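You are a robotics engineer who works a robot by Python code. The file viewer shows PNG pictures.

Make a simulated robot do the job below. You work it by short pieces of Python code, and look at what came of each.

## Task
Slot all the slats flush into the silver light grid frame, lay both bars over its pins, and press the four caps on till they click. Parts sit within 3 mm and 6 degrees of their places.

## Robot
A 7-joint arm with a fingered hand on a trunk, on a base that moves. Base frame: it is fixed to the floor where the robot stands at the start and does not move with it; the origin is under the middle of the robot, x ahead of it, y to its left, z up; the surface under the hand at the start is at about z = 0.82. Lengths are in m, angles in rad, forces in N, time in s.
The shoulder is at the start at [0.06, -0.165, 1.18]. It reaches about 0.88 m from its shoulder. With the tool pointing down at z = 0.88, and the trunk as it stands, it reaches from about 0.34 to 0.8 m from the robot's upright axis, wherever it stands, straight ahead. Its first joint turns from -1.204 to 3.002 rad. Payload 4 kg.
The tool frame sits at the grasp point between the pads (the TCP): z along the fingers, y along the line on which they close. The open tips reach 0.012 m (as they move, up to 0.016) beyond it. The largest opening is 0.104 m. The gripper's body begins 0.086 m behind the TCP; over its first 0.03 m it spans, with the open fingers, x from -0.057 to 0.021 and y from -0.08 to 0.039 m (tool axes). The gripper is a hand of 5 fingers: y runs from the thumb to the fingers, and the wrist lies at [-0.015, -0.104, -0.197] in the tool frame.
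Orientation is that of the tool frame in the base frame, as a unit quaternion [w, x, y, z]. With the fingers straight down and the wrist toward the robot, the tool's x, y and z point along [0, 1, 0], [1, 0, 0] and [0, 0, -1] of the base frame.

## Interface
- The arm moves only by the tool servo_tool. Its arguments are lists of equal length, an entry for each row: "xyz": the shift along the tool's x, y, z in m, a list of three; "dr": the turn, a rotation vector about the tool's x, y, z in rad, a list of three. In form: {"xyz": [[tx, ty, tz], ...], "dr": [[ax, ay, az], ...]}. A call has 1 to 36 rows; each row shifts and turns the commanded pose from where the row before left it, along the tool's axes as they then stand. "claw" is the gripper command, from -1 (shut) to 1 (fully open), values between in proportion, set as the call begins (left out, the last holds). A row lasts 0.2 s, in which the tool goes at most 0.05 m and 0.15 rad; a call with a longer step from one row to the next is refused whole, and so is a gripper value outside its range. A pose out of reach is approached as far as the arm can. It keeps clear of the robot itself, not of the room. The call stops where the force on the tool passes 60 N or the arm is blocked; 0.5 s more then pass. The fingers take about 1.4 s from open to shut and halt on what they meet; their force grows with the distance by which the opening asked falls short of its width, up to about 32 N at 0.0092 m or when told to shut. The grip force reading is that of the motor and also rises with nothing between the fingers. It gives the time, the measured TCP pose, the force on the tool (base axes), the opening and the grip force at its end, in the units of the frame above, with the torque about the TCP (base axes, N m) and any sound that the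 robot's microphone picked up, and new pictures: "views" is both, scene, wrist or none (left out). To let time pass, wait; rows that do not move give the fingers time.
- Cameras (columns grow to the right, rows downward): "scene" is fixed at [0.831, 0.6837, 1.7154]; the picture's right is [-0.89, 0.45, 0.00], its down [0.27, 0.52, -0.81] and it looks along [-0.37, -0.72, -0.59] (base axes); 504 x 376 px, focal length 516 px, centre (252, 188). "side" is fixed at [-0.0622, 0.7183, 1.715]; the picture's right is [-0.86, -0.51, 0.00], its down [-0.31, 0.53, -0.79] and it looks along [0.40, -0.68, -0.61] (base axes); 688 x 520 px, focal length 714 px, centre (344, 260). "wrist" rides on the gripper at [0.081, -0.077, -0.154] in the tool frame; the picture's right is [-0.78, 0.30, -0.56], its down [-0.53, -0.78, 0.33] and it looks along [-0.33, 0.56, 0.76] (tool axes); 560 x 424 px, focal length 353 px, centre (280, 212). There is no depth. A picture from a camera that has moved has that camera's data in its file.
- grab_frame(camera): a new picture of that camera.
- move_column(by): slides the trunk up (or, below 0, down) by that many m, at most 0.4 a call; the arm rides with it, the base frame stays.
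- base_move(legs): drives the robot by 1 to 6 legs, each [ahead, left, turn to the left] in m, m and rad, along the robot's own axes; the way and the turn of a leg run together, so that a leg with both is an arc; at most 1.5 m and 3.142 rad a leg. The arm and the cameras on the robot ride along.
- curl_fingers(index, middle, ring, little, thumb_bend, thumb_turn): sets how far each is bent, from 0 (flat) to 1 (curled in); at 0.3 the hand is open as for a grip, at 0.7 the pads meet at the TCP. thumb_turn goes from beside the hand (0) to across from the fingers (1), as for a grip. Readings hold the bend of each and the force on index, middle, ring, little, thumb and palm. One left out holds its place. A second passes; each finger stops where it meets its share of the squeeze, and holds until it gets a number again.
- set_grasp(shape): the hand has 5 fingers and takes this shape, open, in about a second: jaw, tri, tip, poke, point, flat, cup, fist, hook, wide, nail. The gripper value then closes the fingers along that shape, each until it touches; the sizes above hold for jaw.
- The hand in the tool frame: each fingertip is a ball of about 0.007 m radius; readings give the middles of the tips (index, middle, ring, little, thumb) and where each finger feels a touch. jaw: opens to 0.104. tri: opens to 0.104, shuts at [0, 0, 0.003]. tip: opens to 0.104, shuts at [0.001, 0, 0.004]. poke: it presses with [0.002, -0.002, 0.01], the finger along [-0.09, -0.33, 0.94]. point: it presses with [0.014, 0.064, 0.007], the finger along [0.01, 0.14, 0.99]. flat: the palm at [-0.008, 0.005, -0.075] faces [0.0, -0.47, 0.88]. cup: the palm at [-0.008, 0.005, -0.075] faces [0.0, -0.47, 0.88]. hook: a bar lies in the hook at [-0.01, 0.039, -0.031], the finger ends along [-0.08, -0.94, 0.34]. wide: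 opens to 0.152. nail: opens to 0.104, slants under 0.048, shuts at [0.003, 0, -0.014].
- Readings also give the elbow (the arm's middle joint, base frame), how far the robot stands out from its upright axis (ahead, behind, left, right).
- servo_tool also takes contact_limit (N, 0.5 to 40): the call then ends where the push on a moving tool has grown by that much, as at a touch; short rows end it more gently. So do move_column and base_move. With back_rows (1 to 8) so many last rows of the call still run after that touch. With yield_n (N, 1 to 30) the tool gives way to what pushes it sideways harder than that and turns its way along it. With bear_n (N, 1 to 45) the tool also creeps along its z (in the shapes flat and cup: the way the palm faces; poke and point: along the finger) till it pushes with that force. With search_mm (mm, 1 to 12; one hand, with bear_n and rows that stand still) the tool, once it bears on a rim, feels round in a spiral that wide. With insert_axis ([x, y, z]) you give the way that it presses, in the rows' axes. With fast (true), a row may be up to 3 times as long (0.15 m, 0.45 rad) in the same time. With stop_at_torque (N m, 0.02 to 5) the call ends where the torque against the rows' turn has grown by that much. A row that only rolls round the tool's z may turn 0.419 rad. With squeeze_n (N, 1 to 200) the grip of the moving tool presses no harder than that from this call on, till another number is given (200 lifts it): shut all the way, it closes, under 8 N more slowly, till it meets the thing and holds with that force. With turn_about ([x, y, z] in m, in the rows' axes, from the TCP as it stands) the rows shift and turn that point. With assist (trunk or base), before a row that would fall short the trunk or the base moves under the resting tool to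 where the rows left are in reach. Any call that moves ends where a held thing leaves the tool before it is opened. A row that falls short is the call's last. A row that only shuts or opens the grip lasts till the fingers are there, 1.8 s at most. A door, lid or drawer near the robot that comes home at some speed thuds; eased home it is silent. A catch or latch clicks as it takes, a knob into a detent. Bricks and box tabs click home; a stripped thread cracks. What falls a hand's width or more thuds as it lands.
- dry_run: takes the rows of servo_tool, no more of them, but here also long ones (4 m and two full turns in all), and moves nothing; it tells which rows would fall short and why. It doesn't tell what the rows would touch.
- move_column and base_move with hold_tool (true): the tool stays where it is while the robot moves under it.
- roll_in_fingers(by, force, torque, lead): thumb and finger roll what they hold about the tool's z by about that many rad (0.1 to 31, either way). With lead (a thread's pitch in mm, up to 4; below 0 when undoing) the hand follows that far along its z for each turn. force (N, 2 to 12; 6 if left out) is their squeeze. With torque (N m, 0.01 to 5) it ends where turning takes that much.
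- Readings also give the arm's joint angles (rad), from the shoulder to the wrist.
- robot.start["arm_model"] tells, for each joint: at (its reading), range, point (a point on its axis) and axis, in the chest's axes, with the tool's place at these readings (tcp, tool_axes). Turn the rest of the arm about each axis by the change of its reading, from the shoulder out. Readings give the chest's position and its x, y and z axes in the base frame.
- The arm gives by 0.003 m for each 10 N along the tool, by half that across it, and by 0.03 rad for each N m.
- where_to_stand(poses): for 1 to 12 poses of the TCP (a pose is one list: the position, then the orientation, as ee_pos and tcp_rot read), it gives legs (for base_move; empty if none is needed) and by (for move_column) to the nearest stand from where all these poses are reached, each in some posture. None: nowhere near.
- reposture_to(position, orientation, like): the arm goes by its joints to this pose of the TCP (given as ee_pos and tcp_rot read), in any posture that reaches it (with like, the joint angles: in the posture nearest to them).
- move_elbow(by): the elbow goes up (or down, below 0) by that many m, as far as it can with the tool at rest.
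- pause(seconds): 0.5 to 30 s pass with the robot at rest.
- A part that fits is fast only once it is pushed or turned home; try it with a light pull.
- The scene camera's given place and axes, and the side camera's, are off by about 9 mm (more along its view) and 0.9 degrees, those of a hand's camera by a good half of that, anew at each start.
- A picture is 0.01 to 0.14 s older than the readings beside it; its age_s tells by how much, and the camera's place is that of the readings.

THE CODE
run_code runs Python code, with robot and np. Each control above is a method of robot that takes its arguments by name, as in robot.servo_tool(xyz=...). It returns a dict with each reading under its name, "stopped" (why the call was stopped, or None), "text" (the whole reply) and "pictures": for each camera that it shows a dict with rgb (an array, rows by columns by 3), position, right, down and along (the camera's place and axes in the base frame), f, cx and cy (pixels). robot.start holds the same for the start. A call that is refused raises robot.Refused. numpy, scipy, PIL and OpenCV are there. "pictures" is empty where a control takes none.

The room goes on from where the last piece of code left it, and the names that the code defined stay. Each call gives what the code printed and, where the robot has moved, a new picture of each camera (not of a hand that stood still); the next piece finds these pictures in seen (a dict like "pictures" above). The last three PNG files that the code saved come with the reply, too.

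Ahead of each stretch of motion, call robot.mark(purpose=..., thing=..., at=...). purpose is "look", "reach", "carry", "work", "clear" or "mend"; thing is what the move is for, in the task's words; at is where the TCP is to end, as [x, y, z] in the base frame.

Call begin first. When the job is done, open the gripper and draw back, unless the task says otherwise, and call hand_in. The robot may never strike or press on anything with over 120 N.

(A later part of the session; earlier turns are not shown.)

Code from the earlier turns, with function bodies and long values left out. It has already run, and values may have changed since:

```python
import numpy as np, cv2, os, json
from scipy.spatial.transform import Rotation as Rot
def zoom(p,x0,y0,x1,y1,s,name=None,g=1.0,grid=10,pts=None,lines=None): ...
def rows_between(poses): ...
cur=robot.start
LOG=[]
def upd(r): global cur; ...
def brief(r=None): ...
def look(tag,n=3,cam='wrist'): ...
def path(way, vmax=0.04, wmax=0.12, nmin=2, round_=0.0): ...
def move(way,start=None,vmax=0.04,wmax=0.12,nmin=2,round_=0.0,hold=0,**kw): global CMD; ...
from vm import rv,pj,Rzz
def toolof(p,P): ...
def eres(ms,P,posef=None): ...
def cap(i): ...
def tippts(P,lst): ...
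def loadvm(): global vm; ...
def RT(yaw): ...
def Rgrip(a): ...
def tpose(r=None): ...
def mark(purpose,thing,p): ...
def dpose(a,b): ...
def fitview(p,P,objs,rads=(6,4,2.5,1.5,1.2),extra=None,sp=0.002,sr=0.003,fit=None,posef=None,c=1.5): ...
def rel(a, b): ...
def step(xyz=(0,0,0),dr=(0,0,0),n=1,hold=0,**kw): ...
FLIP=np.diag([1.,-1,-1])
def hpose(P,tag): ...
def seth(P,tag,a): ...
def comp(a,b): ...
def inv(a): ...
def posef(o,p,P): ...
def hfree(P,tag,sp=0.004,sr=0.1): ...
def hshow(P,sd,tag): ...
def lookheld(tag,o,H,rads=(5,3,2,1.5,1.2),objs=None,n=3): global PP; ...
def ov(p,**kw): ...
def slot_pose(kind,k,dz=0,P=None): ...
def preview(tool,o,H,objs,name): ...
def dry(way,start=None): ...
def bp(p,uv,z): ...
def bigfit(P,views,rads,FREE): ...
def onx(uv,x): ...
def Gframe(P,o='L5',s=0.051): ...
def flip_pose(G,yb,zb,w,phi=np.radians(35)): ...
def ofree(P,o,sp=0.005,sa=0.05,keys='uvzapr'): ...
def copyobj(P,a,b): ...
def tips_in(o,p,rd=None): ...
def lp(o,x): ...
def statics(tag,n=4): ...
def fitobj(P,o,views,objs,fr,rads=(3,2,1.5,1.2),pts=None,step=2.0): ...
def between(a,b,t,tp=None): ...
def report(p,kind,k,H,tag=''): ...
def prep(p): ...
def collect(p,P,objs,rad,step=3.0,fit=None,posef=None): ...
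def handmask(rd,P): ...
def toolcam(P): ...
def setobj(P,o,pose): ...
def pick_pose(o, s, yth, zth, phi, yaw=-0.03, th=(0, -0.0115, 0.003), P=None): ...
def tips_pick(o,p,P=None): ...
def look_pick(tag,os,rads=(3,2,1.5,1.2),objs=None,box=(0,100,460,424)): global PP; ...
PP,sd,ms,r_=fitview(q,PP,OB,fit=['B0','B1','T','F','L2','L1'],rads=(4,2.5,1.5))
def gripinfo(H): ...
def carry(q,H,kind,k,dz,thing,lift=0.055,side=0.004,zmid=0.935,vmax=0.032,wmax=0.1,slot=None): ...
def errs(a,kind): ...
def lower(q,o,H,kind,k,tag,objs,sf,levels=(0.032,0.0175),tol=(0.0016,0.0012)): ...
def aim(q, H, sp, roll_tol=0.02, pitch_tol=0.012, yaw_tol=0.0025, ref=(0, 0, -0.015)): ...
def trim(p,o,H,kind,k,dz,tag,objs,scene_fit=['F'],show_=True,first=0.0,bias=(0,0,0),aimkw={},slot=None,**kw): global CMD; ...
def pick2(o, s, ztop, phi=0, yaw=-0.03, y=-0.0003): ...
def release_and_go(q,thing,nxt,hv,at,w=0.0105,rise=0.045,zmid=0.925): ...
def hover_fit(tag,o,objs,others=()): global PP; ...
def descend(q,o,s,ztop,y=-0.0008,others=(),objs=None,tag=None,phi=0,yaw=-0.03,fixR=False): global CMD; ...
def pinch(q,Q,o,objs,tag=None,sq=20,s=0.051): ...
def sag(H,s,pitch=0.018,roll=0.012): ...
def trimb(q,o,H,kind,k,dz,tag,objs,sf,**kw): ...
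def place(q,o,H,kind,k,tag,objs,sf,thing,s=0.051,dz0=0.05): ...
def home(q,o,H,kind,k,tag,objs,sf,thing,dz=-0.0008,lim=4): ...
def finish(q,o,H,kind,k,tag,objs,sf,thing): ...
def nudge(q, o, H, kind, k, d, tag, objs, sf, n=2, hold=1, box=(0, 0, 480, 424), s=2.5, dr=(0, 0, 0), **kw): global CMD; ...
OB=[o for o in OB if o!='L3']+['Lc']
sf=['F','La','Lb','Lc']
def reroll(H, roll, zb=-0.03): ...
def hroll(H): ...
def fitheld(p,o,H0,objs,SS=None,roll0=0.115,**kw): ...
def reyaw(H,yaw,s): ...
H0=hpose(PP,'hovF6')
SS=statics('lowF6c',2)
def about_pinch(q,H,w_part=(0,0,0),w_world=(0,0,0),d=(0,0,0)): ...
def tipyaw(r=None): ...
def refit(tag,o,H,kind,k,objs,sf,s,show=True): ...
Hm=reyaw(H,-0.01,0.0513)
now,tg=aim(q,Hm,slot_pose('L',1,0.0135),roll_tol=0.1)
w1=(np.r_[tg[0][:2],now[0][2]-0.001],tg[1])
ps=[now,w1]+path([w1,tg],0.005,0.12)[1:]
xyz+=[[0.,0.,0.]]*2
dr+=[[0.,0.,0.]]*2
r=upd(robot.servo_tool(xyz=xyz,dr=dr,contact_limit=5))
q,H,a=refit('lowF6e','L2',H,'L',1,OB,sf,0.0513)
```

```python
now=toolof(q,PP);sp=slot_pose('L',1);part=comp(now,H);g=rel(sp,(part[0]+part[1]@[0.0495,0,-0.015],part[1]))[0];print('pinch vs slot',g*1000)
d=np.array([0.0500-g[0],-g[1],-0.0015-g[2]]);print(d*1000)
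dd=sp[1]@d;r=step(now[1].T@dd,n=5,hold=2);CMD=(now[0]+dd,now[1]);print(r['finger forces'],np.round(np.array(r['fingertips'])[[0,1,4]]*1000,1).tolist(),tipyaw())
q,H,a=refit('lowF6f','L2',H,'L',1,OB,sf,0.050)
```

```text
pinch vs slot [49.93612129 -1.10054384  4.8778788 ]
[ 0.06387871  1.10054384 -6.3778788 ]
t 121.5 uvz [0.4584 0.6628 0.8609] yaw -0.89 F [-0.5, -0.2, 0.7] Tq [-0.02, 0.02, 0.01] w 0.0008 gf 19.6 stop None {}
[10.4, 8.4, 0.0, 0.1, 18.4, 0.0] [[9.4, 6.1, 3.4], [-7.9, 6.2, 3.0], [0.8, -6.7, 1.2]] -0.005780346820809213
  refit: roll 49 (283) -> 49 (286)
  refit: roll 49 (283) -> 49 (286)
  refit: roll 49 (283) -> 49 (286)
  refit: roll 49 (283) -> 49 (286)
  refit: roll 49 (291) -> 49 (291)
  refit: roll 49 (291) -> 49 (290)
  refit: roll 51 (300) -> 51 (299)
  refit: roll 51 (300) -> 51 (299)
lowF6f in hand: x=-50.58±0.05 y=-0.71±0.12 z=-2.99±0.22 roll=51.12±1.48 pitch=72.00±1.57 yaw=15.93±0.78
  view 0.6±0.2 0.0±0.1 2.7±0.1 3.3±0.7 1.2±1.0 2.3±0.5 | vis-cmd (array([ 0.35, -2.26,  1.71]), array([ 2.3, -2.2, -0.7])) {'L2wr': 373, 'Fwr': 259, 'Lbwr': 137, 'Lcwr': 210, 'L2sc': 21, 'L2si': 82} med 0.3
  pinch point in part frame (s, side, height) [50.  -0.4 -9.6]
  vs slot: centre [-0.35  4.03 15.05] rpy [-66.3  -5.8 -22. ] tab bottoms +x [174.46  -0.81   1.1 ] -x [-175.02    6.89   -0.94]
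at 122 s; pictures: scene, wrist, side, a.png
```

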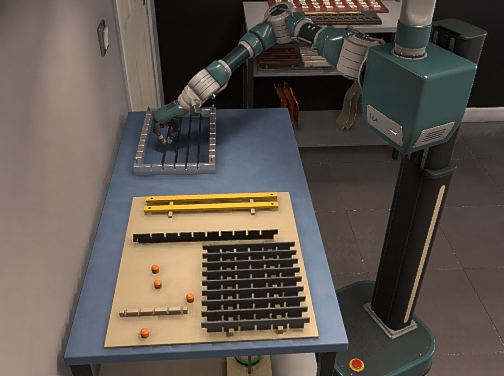

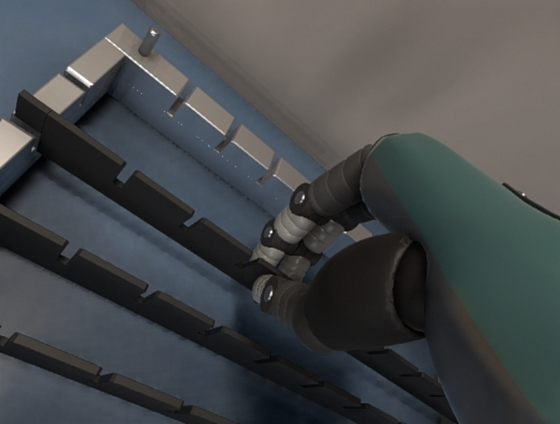

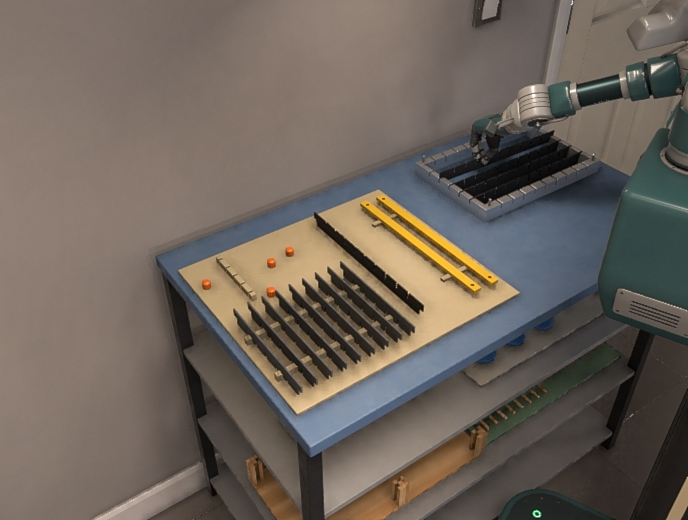

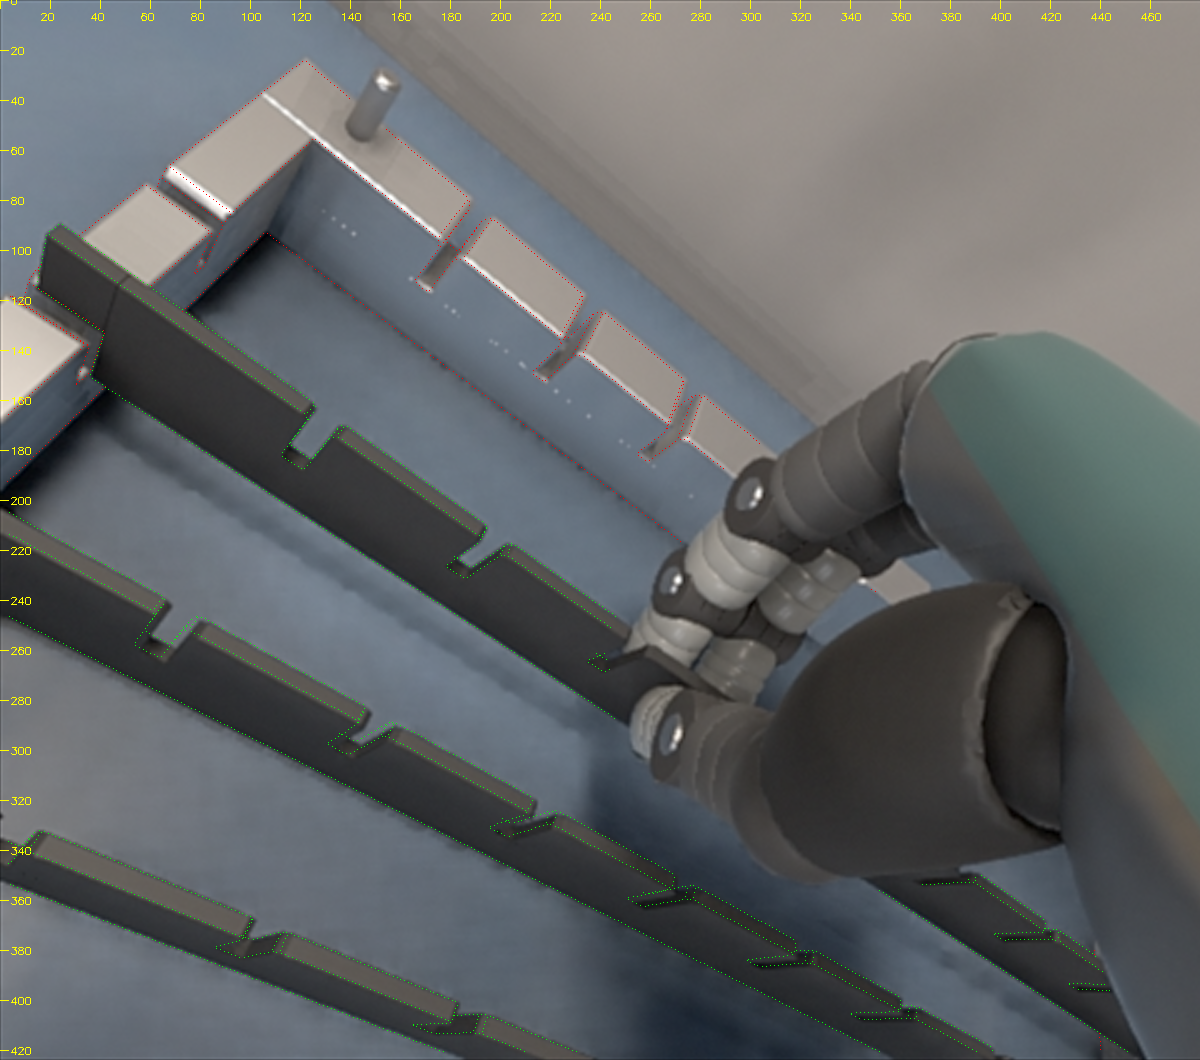

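```python
def nudge2(q,o,H,kind,k,d,tag,objs,sf,s,w=(0,0,0),n=2,hold=1,zref=-0.015,**kw):
    # shift d and turn w (slot axes) about the point of the part under the pinch
    global CMD
    now=toolof(q,PP);sp=slot_pose(kind,k);part=comp(now,H);g=part[0]+part[1]@[s,0,zref];R=rv(sp[1]@np.array(w,float))
    tg=(g+sp[1]@np.array(d,float)+R@(now[0]-g),R@now[1])
    ps=[between(now,tg,i/n,i/n) for i in range(n+1)];xyz,dr=rows_between(ps);xyz+=[[0.,0.,0.]]*hold;dr+=[[0.,0.,0.]]*hold
    upd(robot.servo_tool(xyz=xyz,dr=dr,**kw));CMD=tg;brief()
    return refit(tag,o,H,kind,k,objs,sf,s)
_fh1=fitheld
def fitheld(p,o,H0,objs,SS=None,roll0=None,**kw):
    return _fh1(p,o,H0,objs,SS,roll0=roll0 if roll0 is not None else min(0.115,max(0.06,hroll(H0)+0.0)),**kw)
mark('carry','fourth long slat',comp(slot_pose('L',1,0.0),inv(H))[0])
q,H,a=nudge2(q,'L2',H,'L',1,[0,0.0002,-0.003],'mouthF6',OB,sf,0.05,w=(0.05,0,0),n=3)
```

```text
t 122.5 uvz [0.4589 0.6647 0.8633] yaw -0.79 F [-1.7, -1.4, 6.4] Tq [0.03, 0.04, -0.05] w 0.0009 gf 20.8 stop None {}
mouthF6 in hand: x=-51.03±0.05 y=-1.63±0.08 z=-5.19±0.15 roll=54.48±1.45 pitch=60.69±1.23 yaw=19.71±0.59
  view 1.3±0.2 1.0±0.1 1.8±0.1 5.7±0.7 5.3±1.2 2.2±0.5 | vis-cmd (array([-0.62,  0.64,  2.4 ]), array([11.1,  4.1, -0.7])) {'L2wr': 378, 'Fwr': 258, 'Lbwr': 136, 'Lcwr': 209, 'L2sc': 16, 'L2si': 81} med 0.31
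  pinch point in part frame (s, side, height) [ 50.5  -1.2 -11.2]
  vs slot: centre [-0.06  4.05 16.45] rpy [-24.1   1.8 -27.6] tab bottoms +x [174.63  -1.13   1.14] -x [-174.81    8.51    1.78]
at 122 s; pictures: scene, wrist, side, a.png
```

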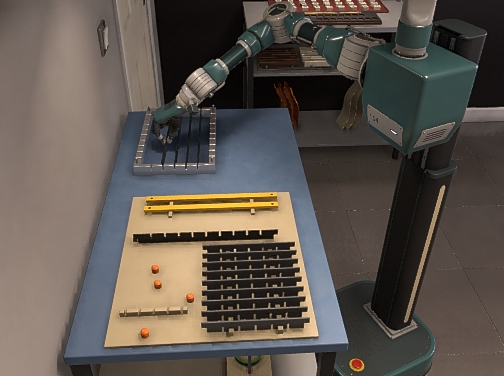

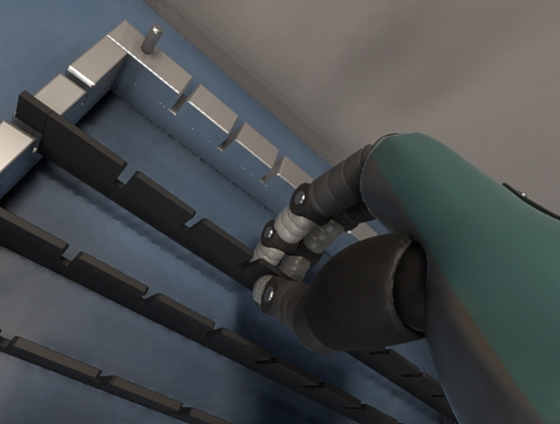

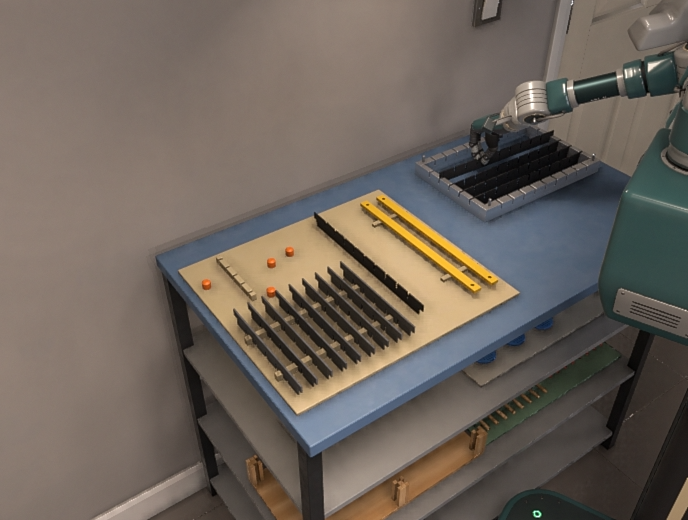

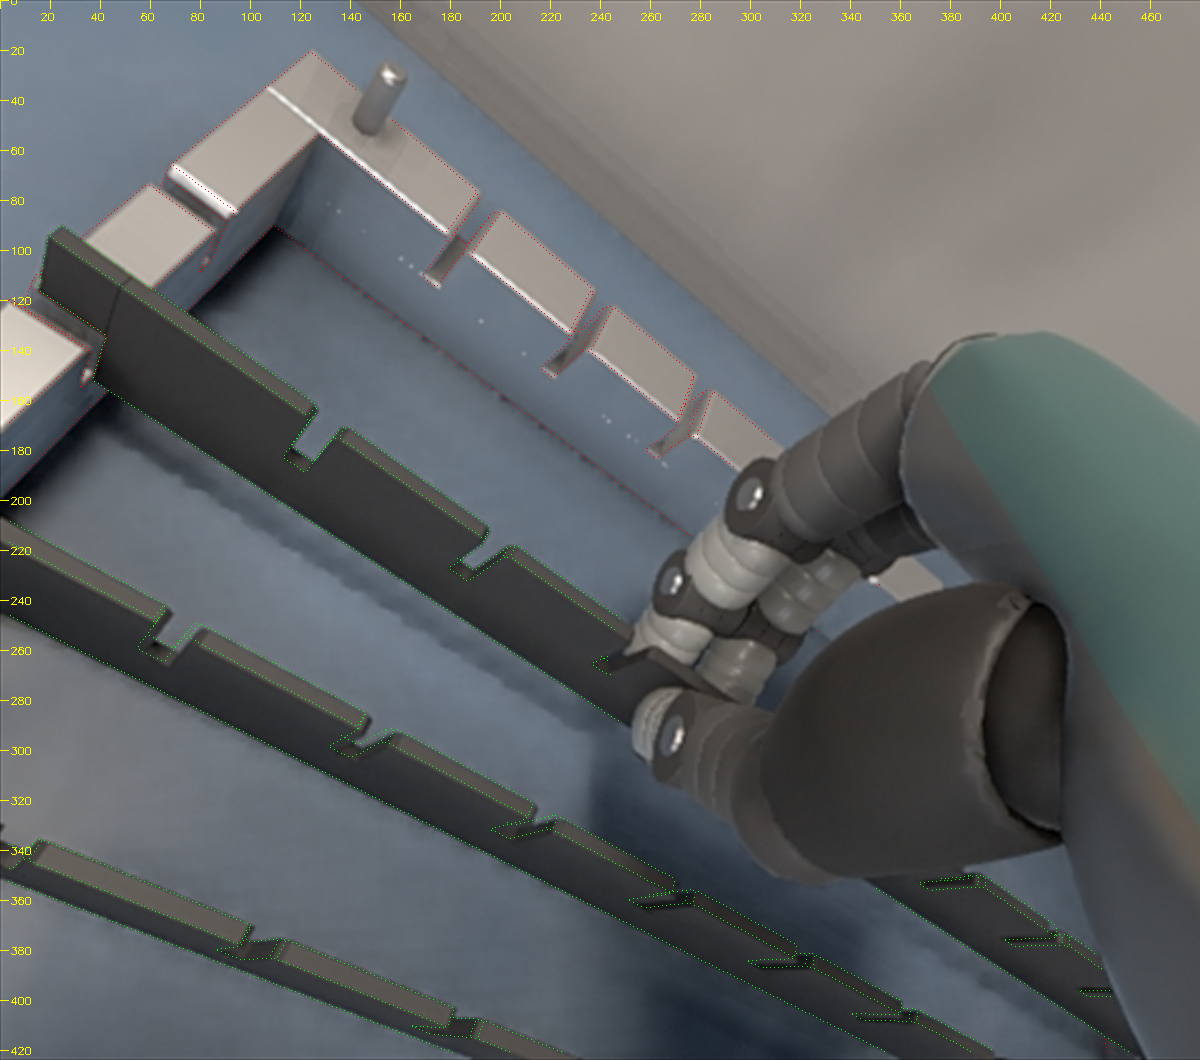

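```python
zoom(q,0,70,100,170,10,'a.png',g=0.7);ov(q,objs=OB,box=(0,70,100,170),s=10,name='b.png')
```

```text
at 122 s; pictures: a.png, b.png
```

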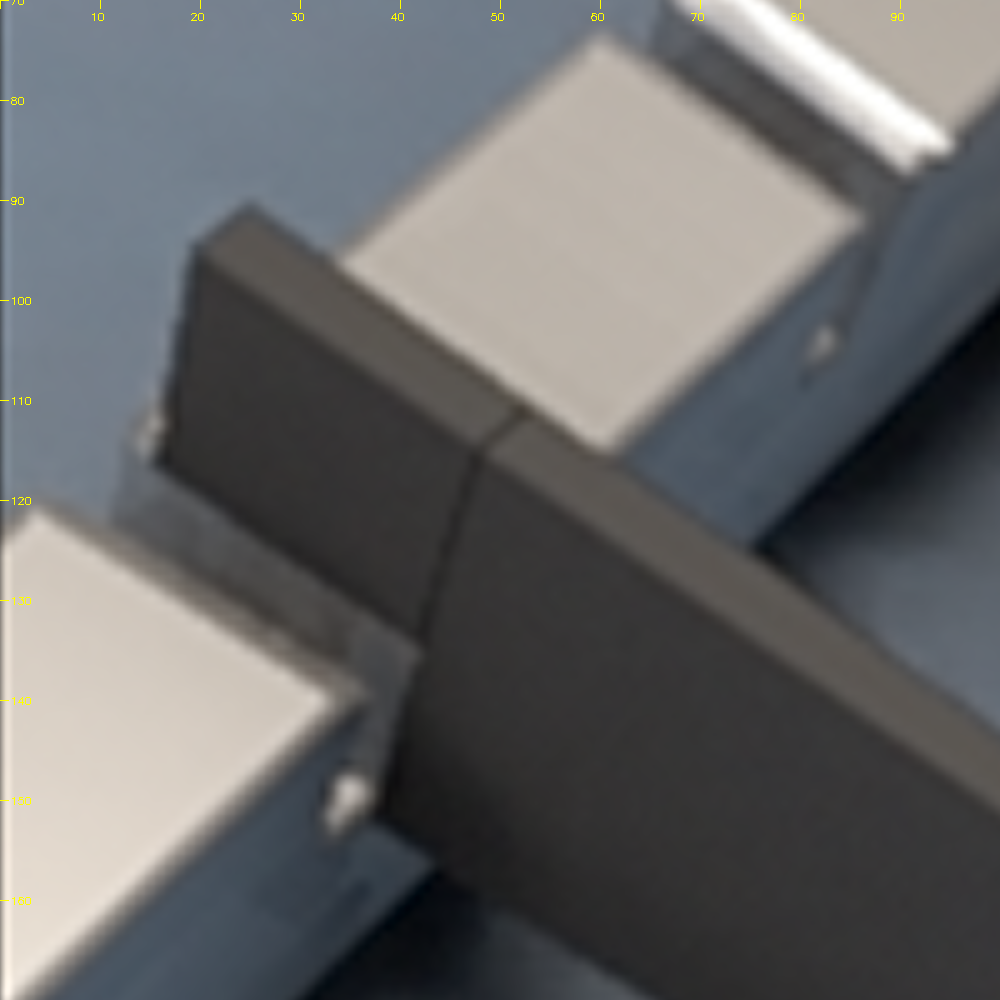

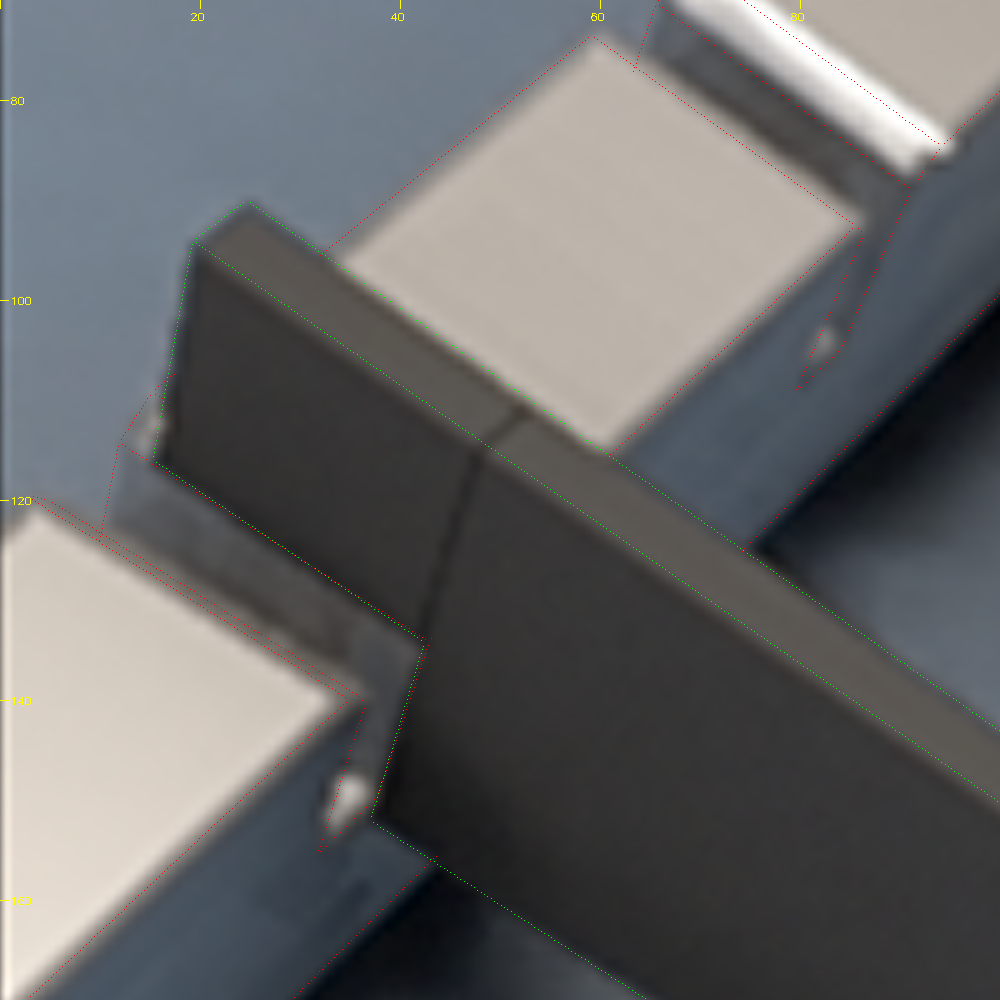

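```python
q,H,a=nudge2(q,'L2',H,'L',1,[0,0.0006,0.0007],'mouthF7',OB,sf,0.0505,w=(0,0,0.027),n=3)
```

```text
t 123.3 uvz [0.4586 0.6648 0.8634] yaw 0.21 F [-1.8, -1.8, 4.0] Tq [0.0, 0.01, -0.01] w 0.001 gf 20.0 stop None {}
mouthF7 in hand: x=-51.07±0.05 y=-2.62±0.08 z=-5.05±0.14 roll=52.76±1.47 pitch=62.82±1.18 yaw=39.25±0.58
  view 1.9±0.2 0.0±0.1 1.6±0.1 3.3±0.7 5.2±1.2 3.5±0.5 | vis-cmd (array([-0.29,  0.75, -0.6 ]), array([-3.2, -4.4, -7.3])) {'L2wr': 383, 'Fwr': 260, 'Lbwr': 137, 'Lcwr': 204, 'L2sc': 15, 'L2si': 81} med 0.32
  pinch point in part frame (s, side, height) [ 50.5  -1.2 -11.2]
  vs slot: centre [ 0.2   3.87 16.58] rpy [-24.    2.6 -27.2] tab bottoms +x [174.87  -1.25   1.12] -x [-174.57    8.27    2.04]
at 123 s; pictures: scene, wrist, side, a.png
```

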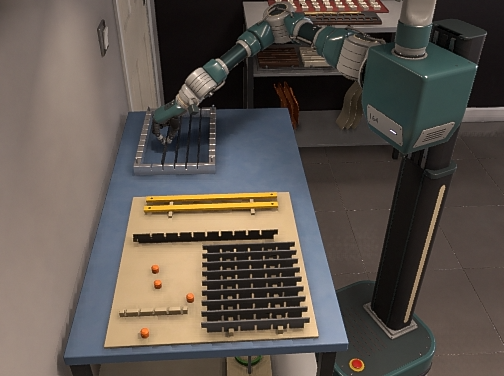

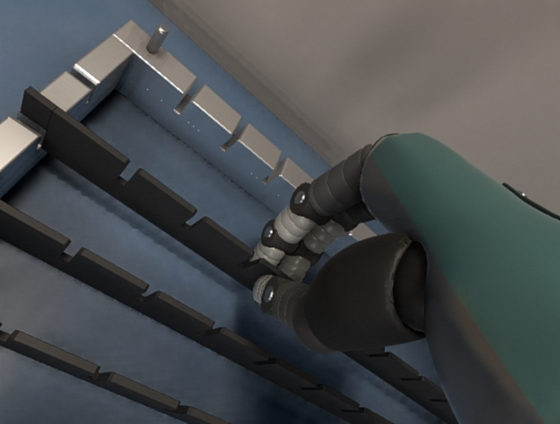

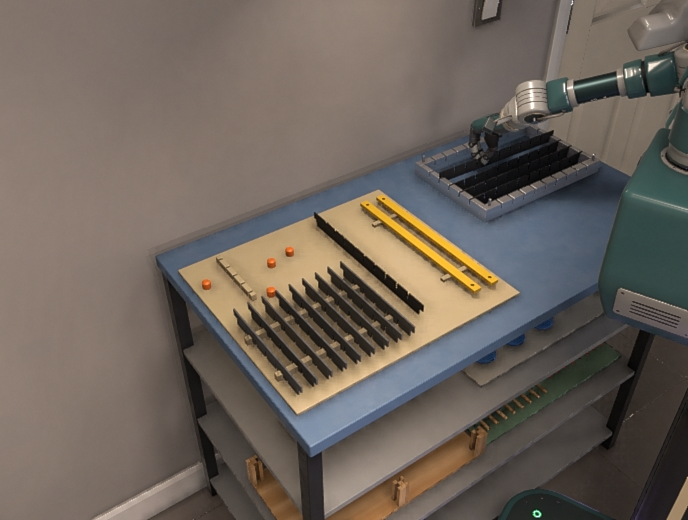

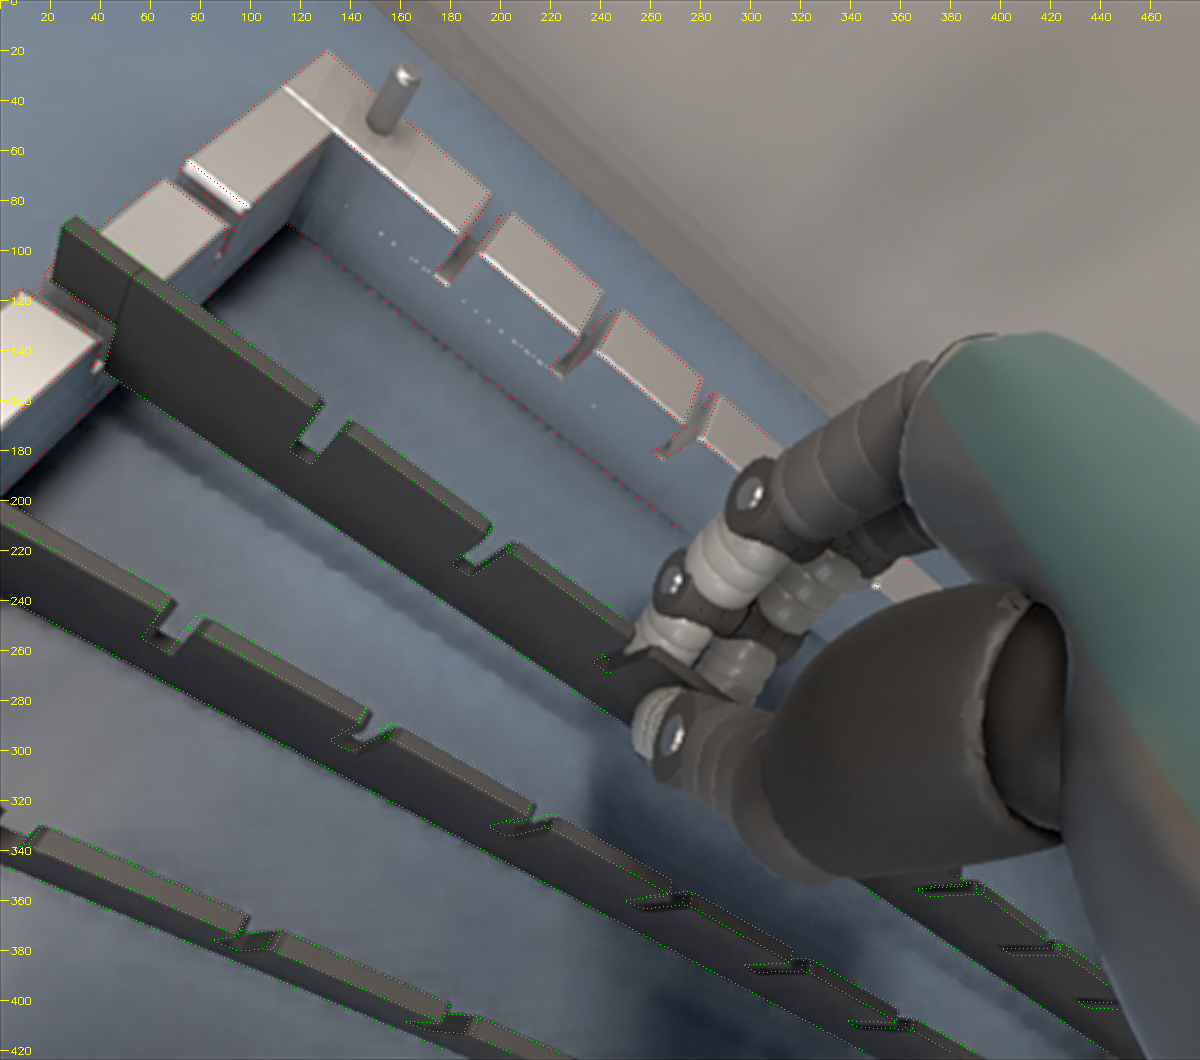

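```python
q,H,a=nudge2(q,'L2',H,'L',1,[-0.0006,0.0022,0.0003],'mouthF8',OB,sf,0.0505,n=2)
```

```text
t 124.2 uvz [0.4568 0.6627 0.8597] yaw 0.30 F [0.5, -0.4, -0.8] Tq [0.0, 0.0, -0.03] w 0.001 gf 19.6 stop None {}
mouthF8 in hand: x=-50.82±0.05 y=-2.27±0.07 z=-5.40±0.13 roll=51.22±1.47 pitch=53.03±1.16 yaw=33.73±0.55
  view 0.8±0.2 -0.5±0.1 2.2±0.1 4.5±0.7 4.9±1.1 2.9±0.5 | vis-cmd (array([-0.37,  0.51, -2.07]), array([-2. ,  1.1,  0.8])) {'L2wr': 382, 'Fwr': 264, 'Lbwr': 143, 'Lcwr': 208, 'L2sc': 28, 'L2si': 79} med 0.33
  pinch point in part frame (s, side, height) [ 50.4  -1.1 -11. ]
  vs slot: centre [ 0.23  5.19 15.12] rpy [-23.2  11.8 -21.7] tab bottoms +x [174.78   1.05  -1.95] -x [-174.69    8.63    2.19]
at 124 s; pictures: scene, wrist, side, a.png
```

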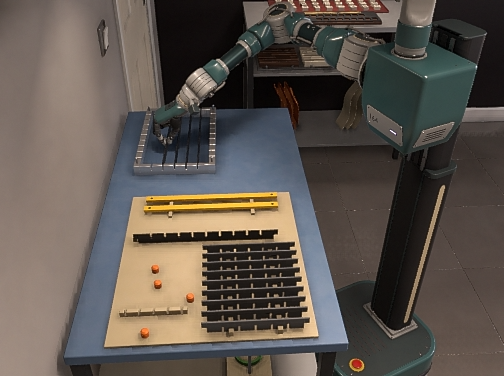

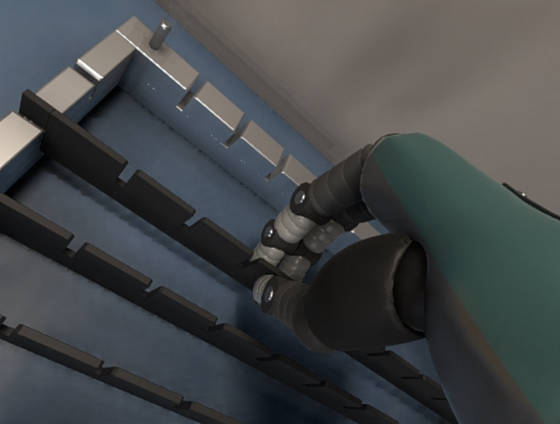

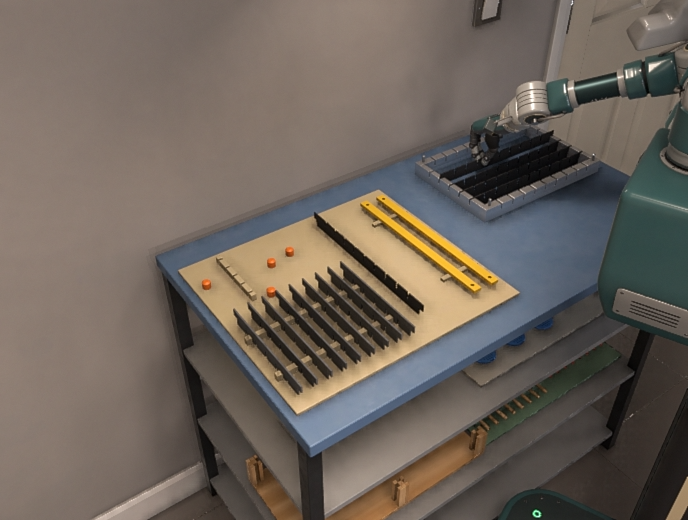

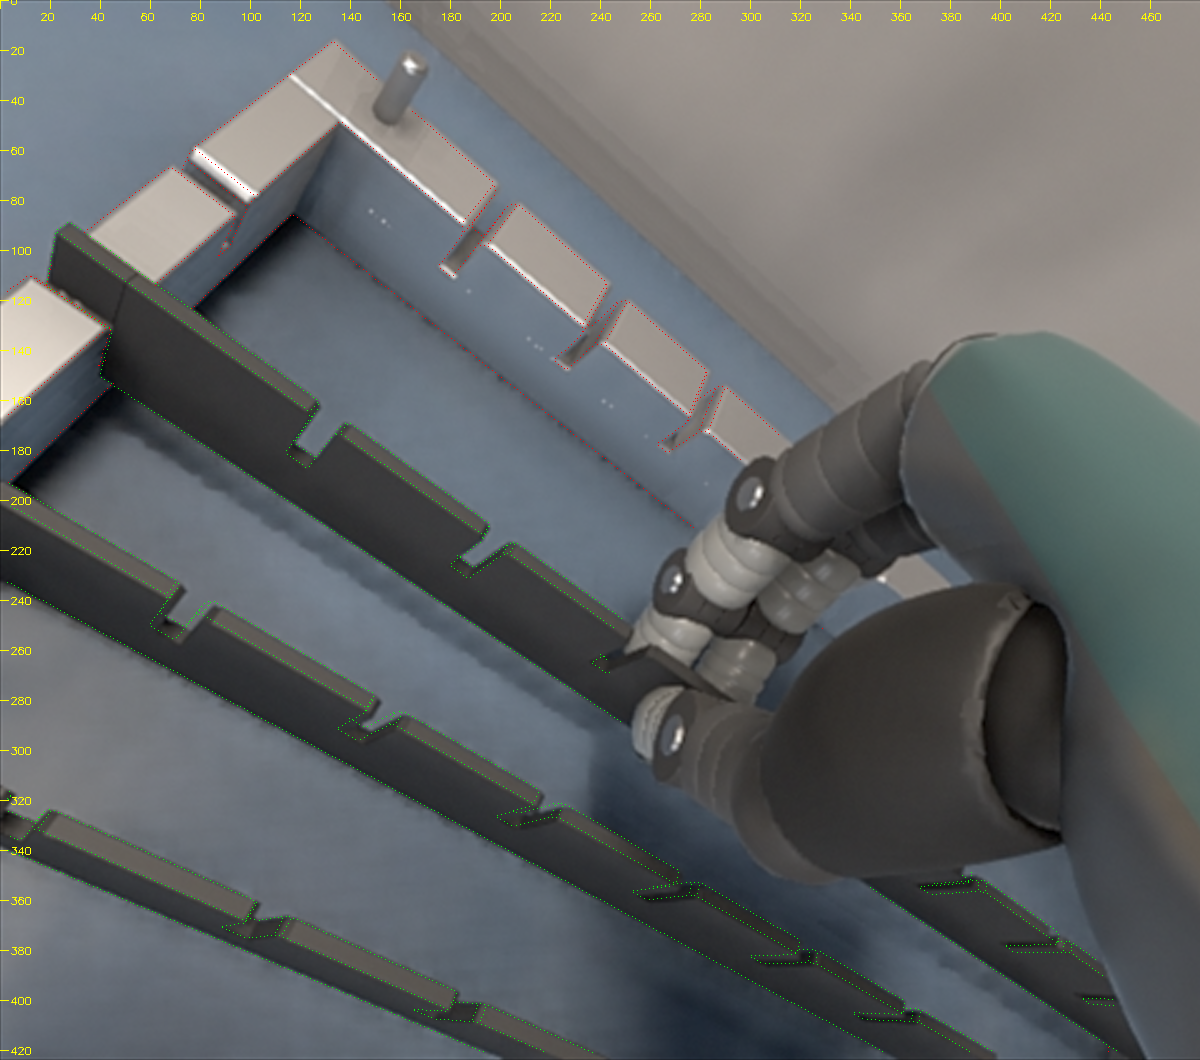

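```python
q,H,a=nudge2(q,'L2',H,'L',1,[-0.0003,-0.0034,-0.0015],'mouthF9',OB,sf,0.0505,n=3)
```

```text
t 125.0 uvz [0.458  0.6644 0.8596] yaw 0.30 F [0.5, -0.8, -0.3] Tq [-0.02, -0.04, -0.02] w 0.001 gf 19.9 stop None {}
mouthF9 in hand: x=-50.86±0.05 y=-1.42±0.08 z=-5.59±0.15 roll=51.93±1.47 pitch=48.31±1.22 yaw=17.92±0.58
  view 1.5±0.2 0.5±0.1 1.4±0.1 6.1±0.7 5.0±1.1 2.2±0.5 | vis-cmd (array([-0.64, -1.4 , -0.02]), array([-0.2, -0.9,  0.5])) {'L2wr': 366, 'Fwr': 265, 'Lbwr': 137, 'Lcwr': 206, 'L2sc': 20, 'L2si': 77} med 0.33
  pinch point in part frame (s, side, height) [ 50.4  -1.1 -11. ]
  vs slot: centre [ 0.55  2.32 13.9 ] rpy [-21.3  18.6  -5.8] tab bottoms +x [175.03   0.99  -4.34] -x [-174.48    3.02    2.15]
at 125 s; pictures: scene, wrist, side, a.png
```

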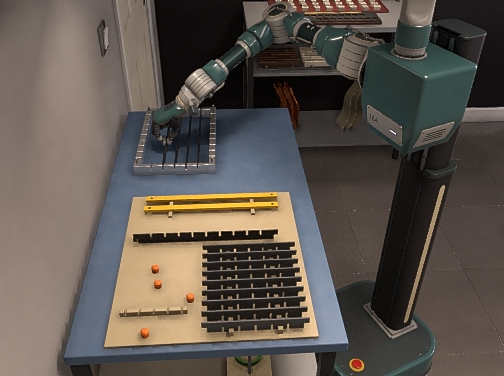

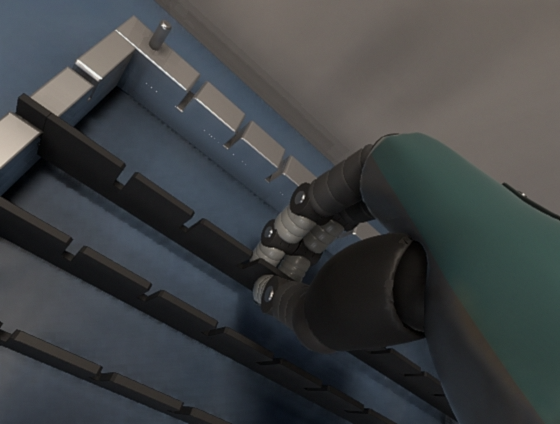

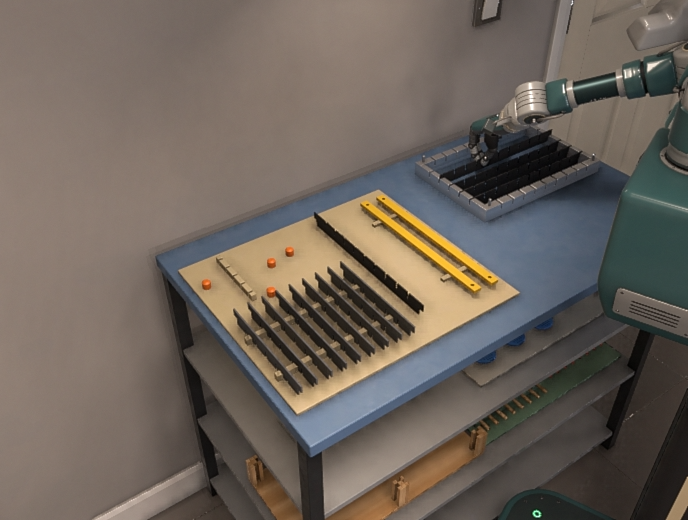

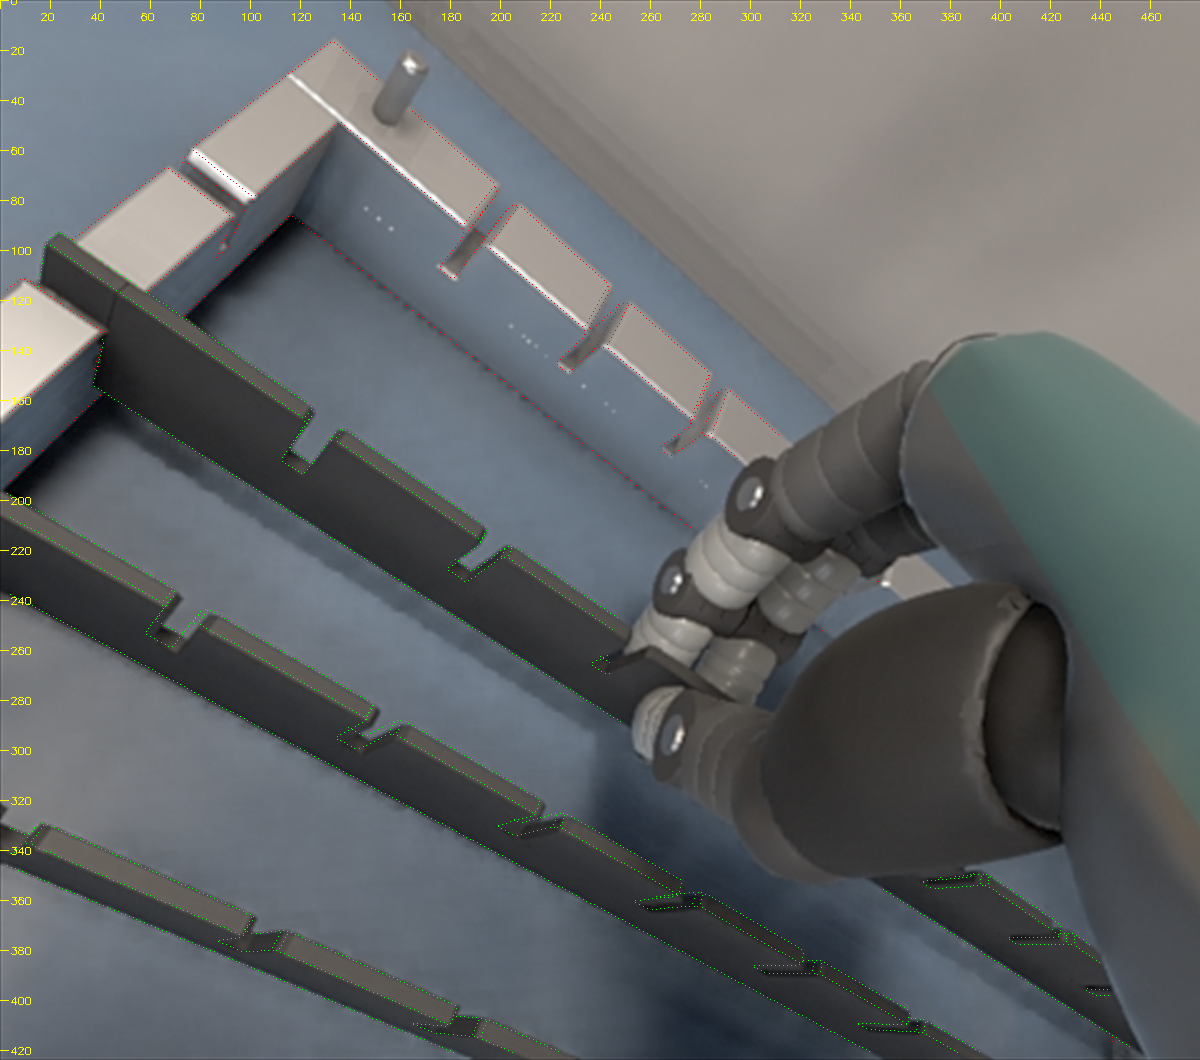

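```python
q,H,a=nudge2(q,'L2',H,'L',1,[-0.0003,-0.0013,-0.002],'mouthF10',OB,sf,0.0505,n=2)
```

```text
t 125.8 uvz [0.4591 0.6654 0.8566] yaw 0.30 F [-1.0, 0.5, -0.5] Tq [0.02, -0.05, 0.02] w 0.0011 gf 19.9 stop None {}
mouthF10 in hand: x=-51.04±0.05 y=-1.17±0.09 z=-3.95±0.17 roll=57.96±1.47 pitch=75.75±1.27 yaw=15.00±0.62
  view 0.1±0.2 0.2±0.1 2.9±0.1 2.0±0.7 5.3±1.2 3.0±0.5 | vis-cmd (array([ 0.2 , -0.09, -0.29]), array([ 0.1,  0.2, -0.1])) {'L2wr': 362, 'Fwr': 259, 'Lbwr': 132, 'Lcwr': 209, 'L2sc': 23, 'L2si': 78} med 0.3
  pinch point in part frame (s, side, height) [ 50.4  -1.  -10.8]
  vs slot: centre [-0.24  0.75 10.01] rpy [-15.1  -8.8  -1. ] tab bottoms +x [174.68   0.36  -3.46] -x [-174.88    0.7    -6.52]
at 126 s; pictures: scene, wrist, side, a.png
```

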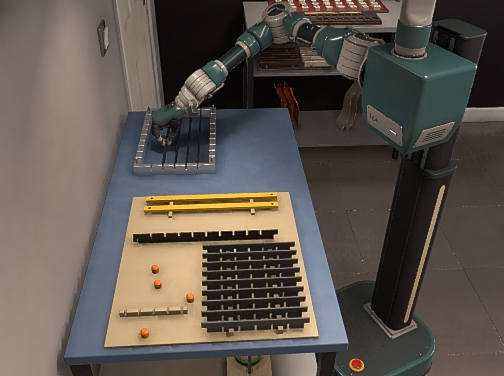

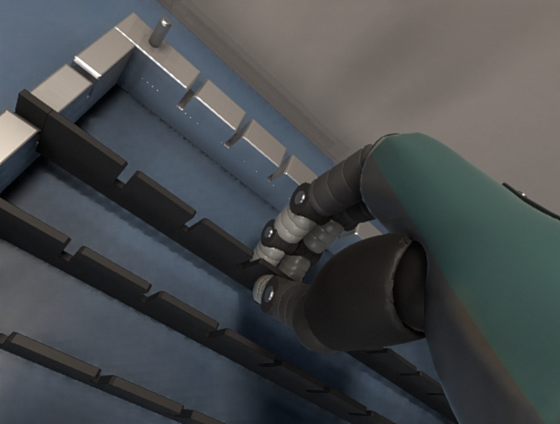

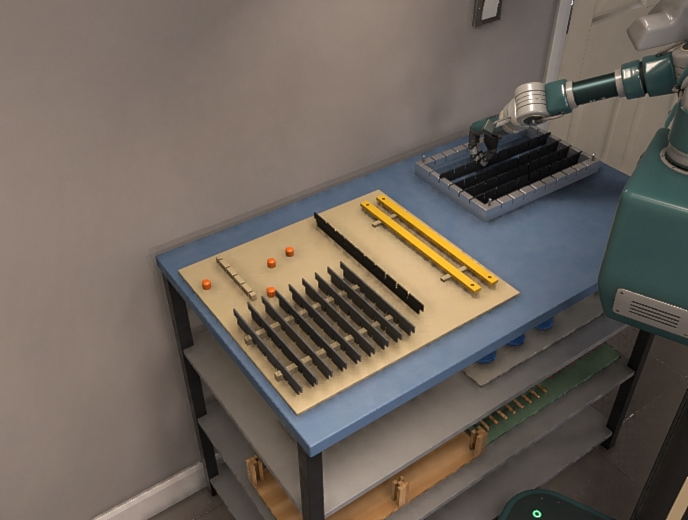

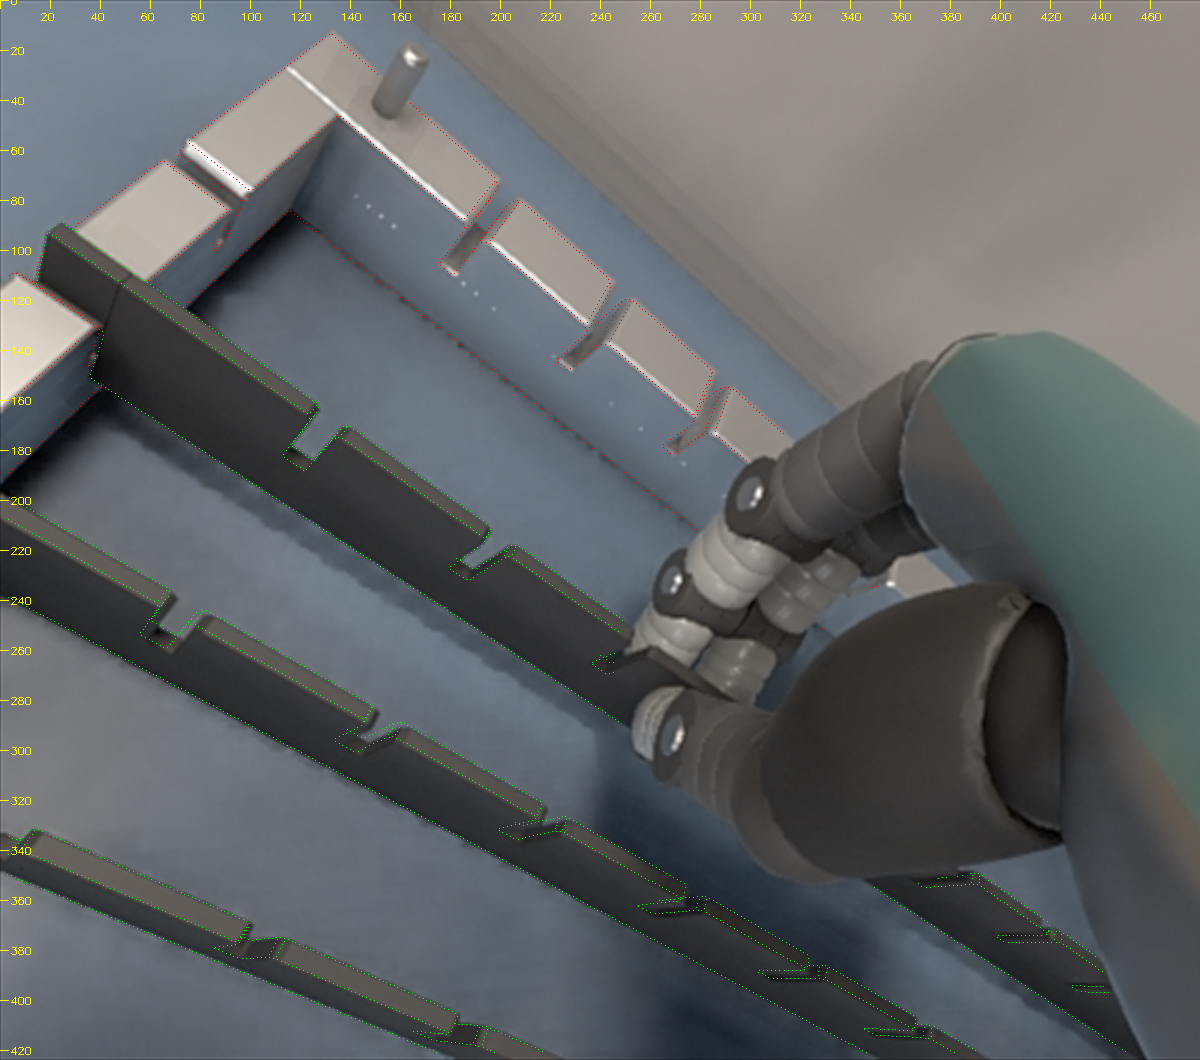

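```python
mark('work','fourth long slat',comp(slot_pose('L',1,0.0),inv(H))[0])
q,H,a=nudge2(q,'L2',H,'L',1,[0,0,-0.0105],'homeF6',OB,sf,0.0505,n=3,contact_limit=6)
```

```text
t 126.8 uvz [0.4579 0.665  0.8469] yaw 0.29 F [-1.5, 1.6, 1.5] Tq [-0.01, 0.0, -0.01] w 0.001 gf 19.8 stop None {}
homeF6 in hand: x=-52.29±0.04 y=-0.19±0.13 z=-2.89±0.25 roll=77.22±1.55 pitch=76.41±1.77 yaw=10.07±0.88
  view -0.5±0.2 -0.3±0.1 1.5±0.1 8.0±0.7 -3.1±1.2 1.7±0.5 | vis-cmd (array([-0.47, -0.06,  2.17]), array([ 4.7, -7.1, -0.7])) {'L2wr': 359, 'Fwr': 200, 'Lbwr': 142, 'Lcwr': 219, 'L2sc': 22, 'L2si': 36} med 0.23
  pinch point in part frame (s, side, height) [51.7 -0.4 -9.9]
  vs slot: centre [-1.03 -0.19  1.14] rpy [-0.2 -2.   3.3] tab bottoms +x [173.78   0.38 -13.5 ] -x [-175.79   -0.77  -14.21]
at 127 s; pictures: scene, wrist, side, a.png
```

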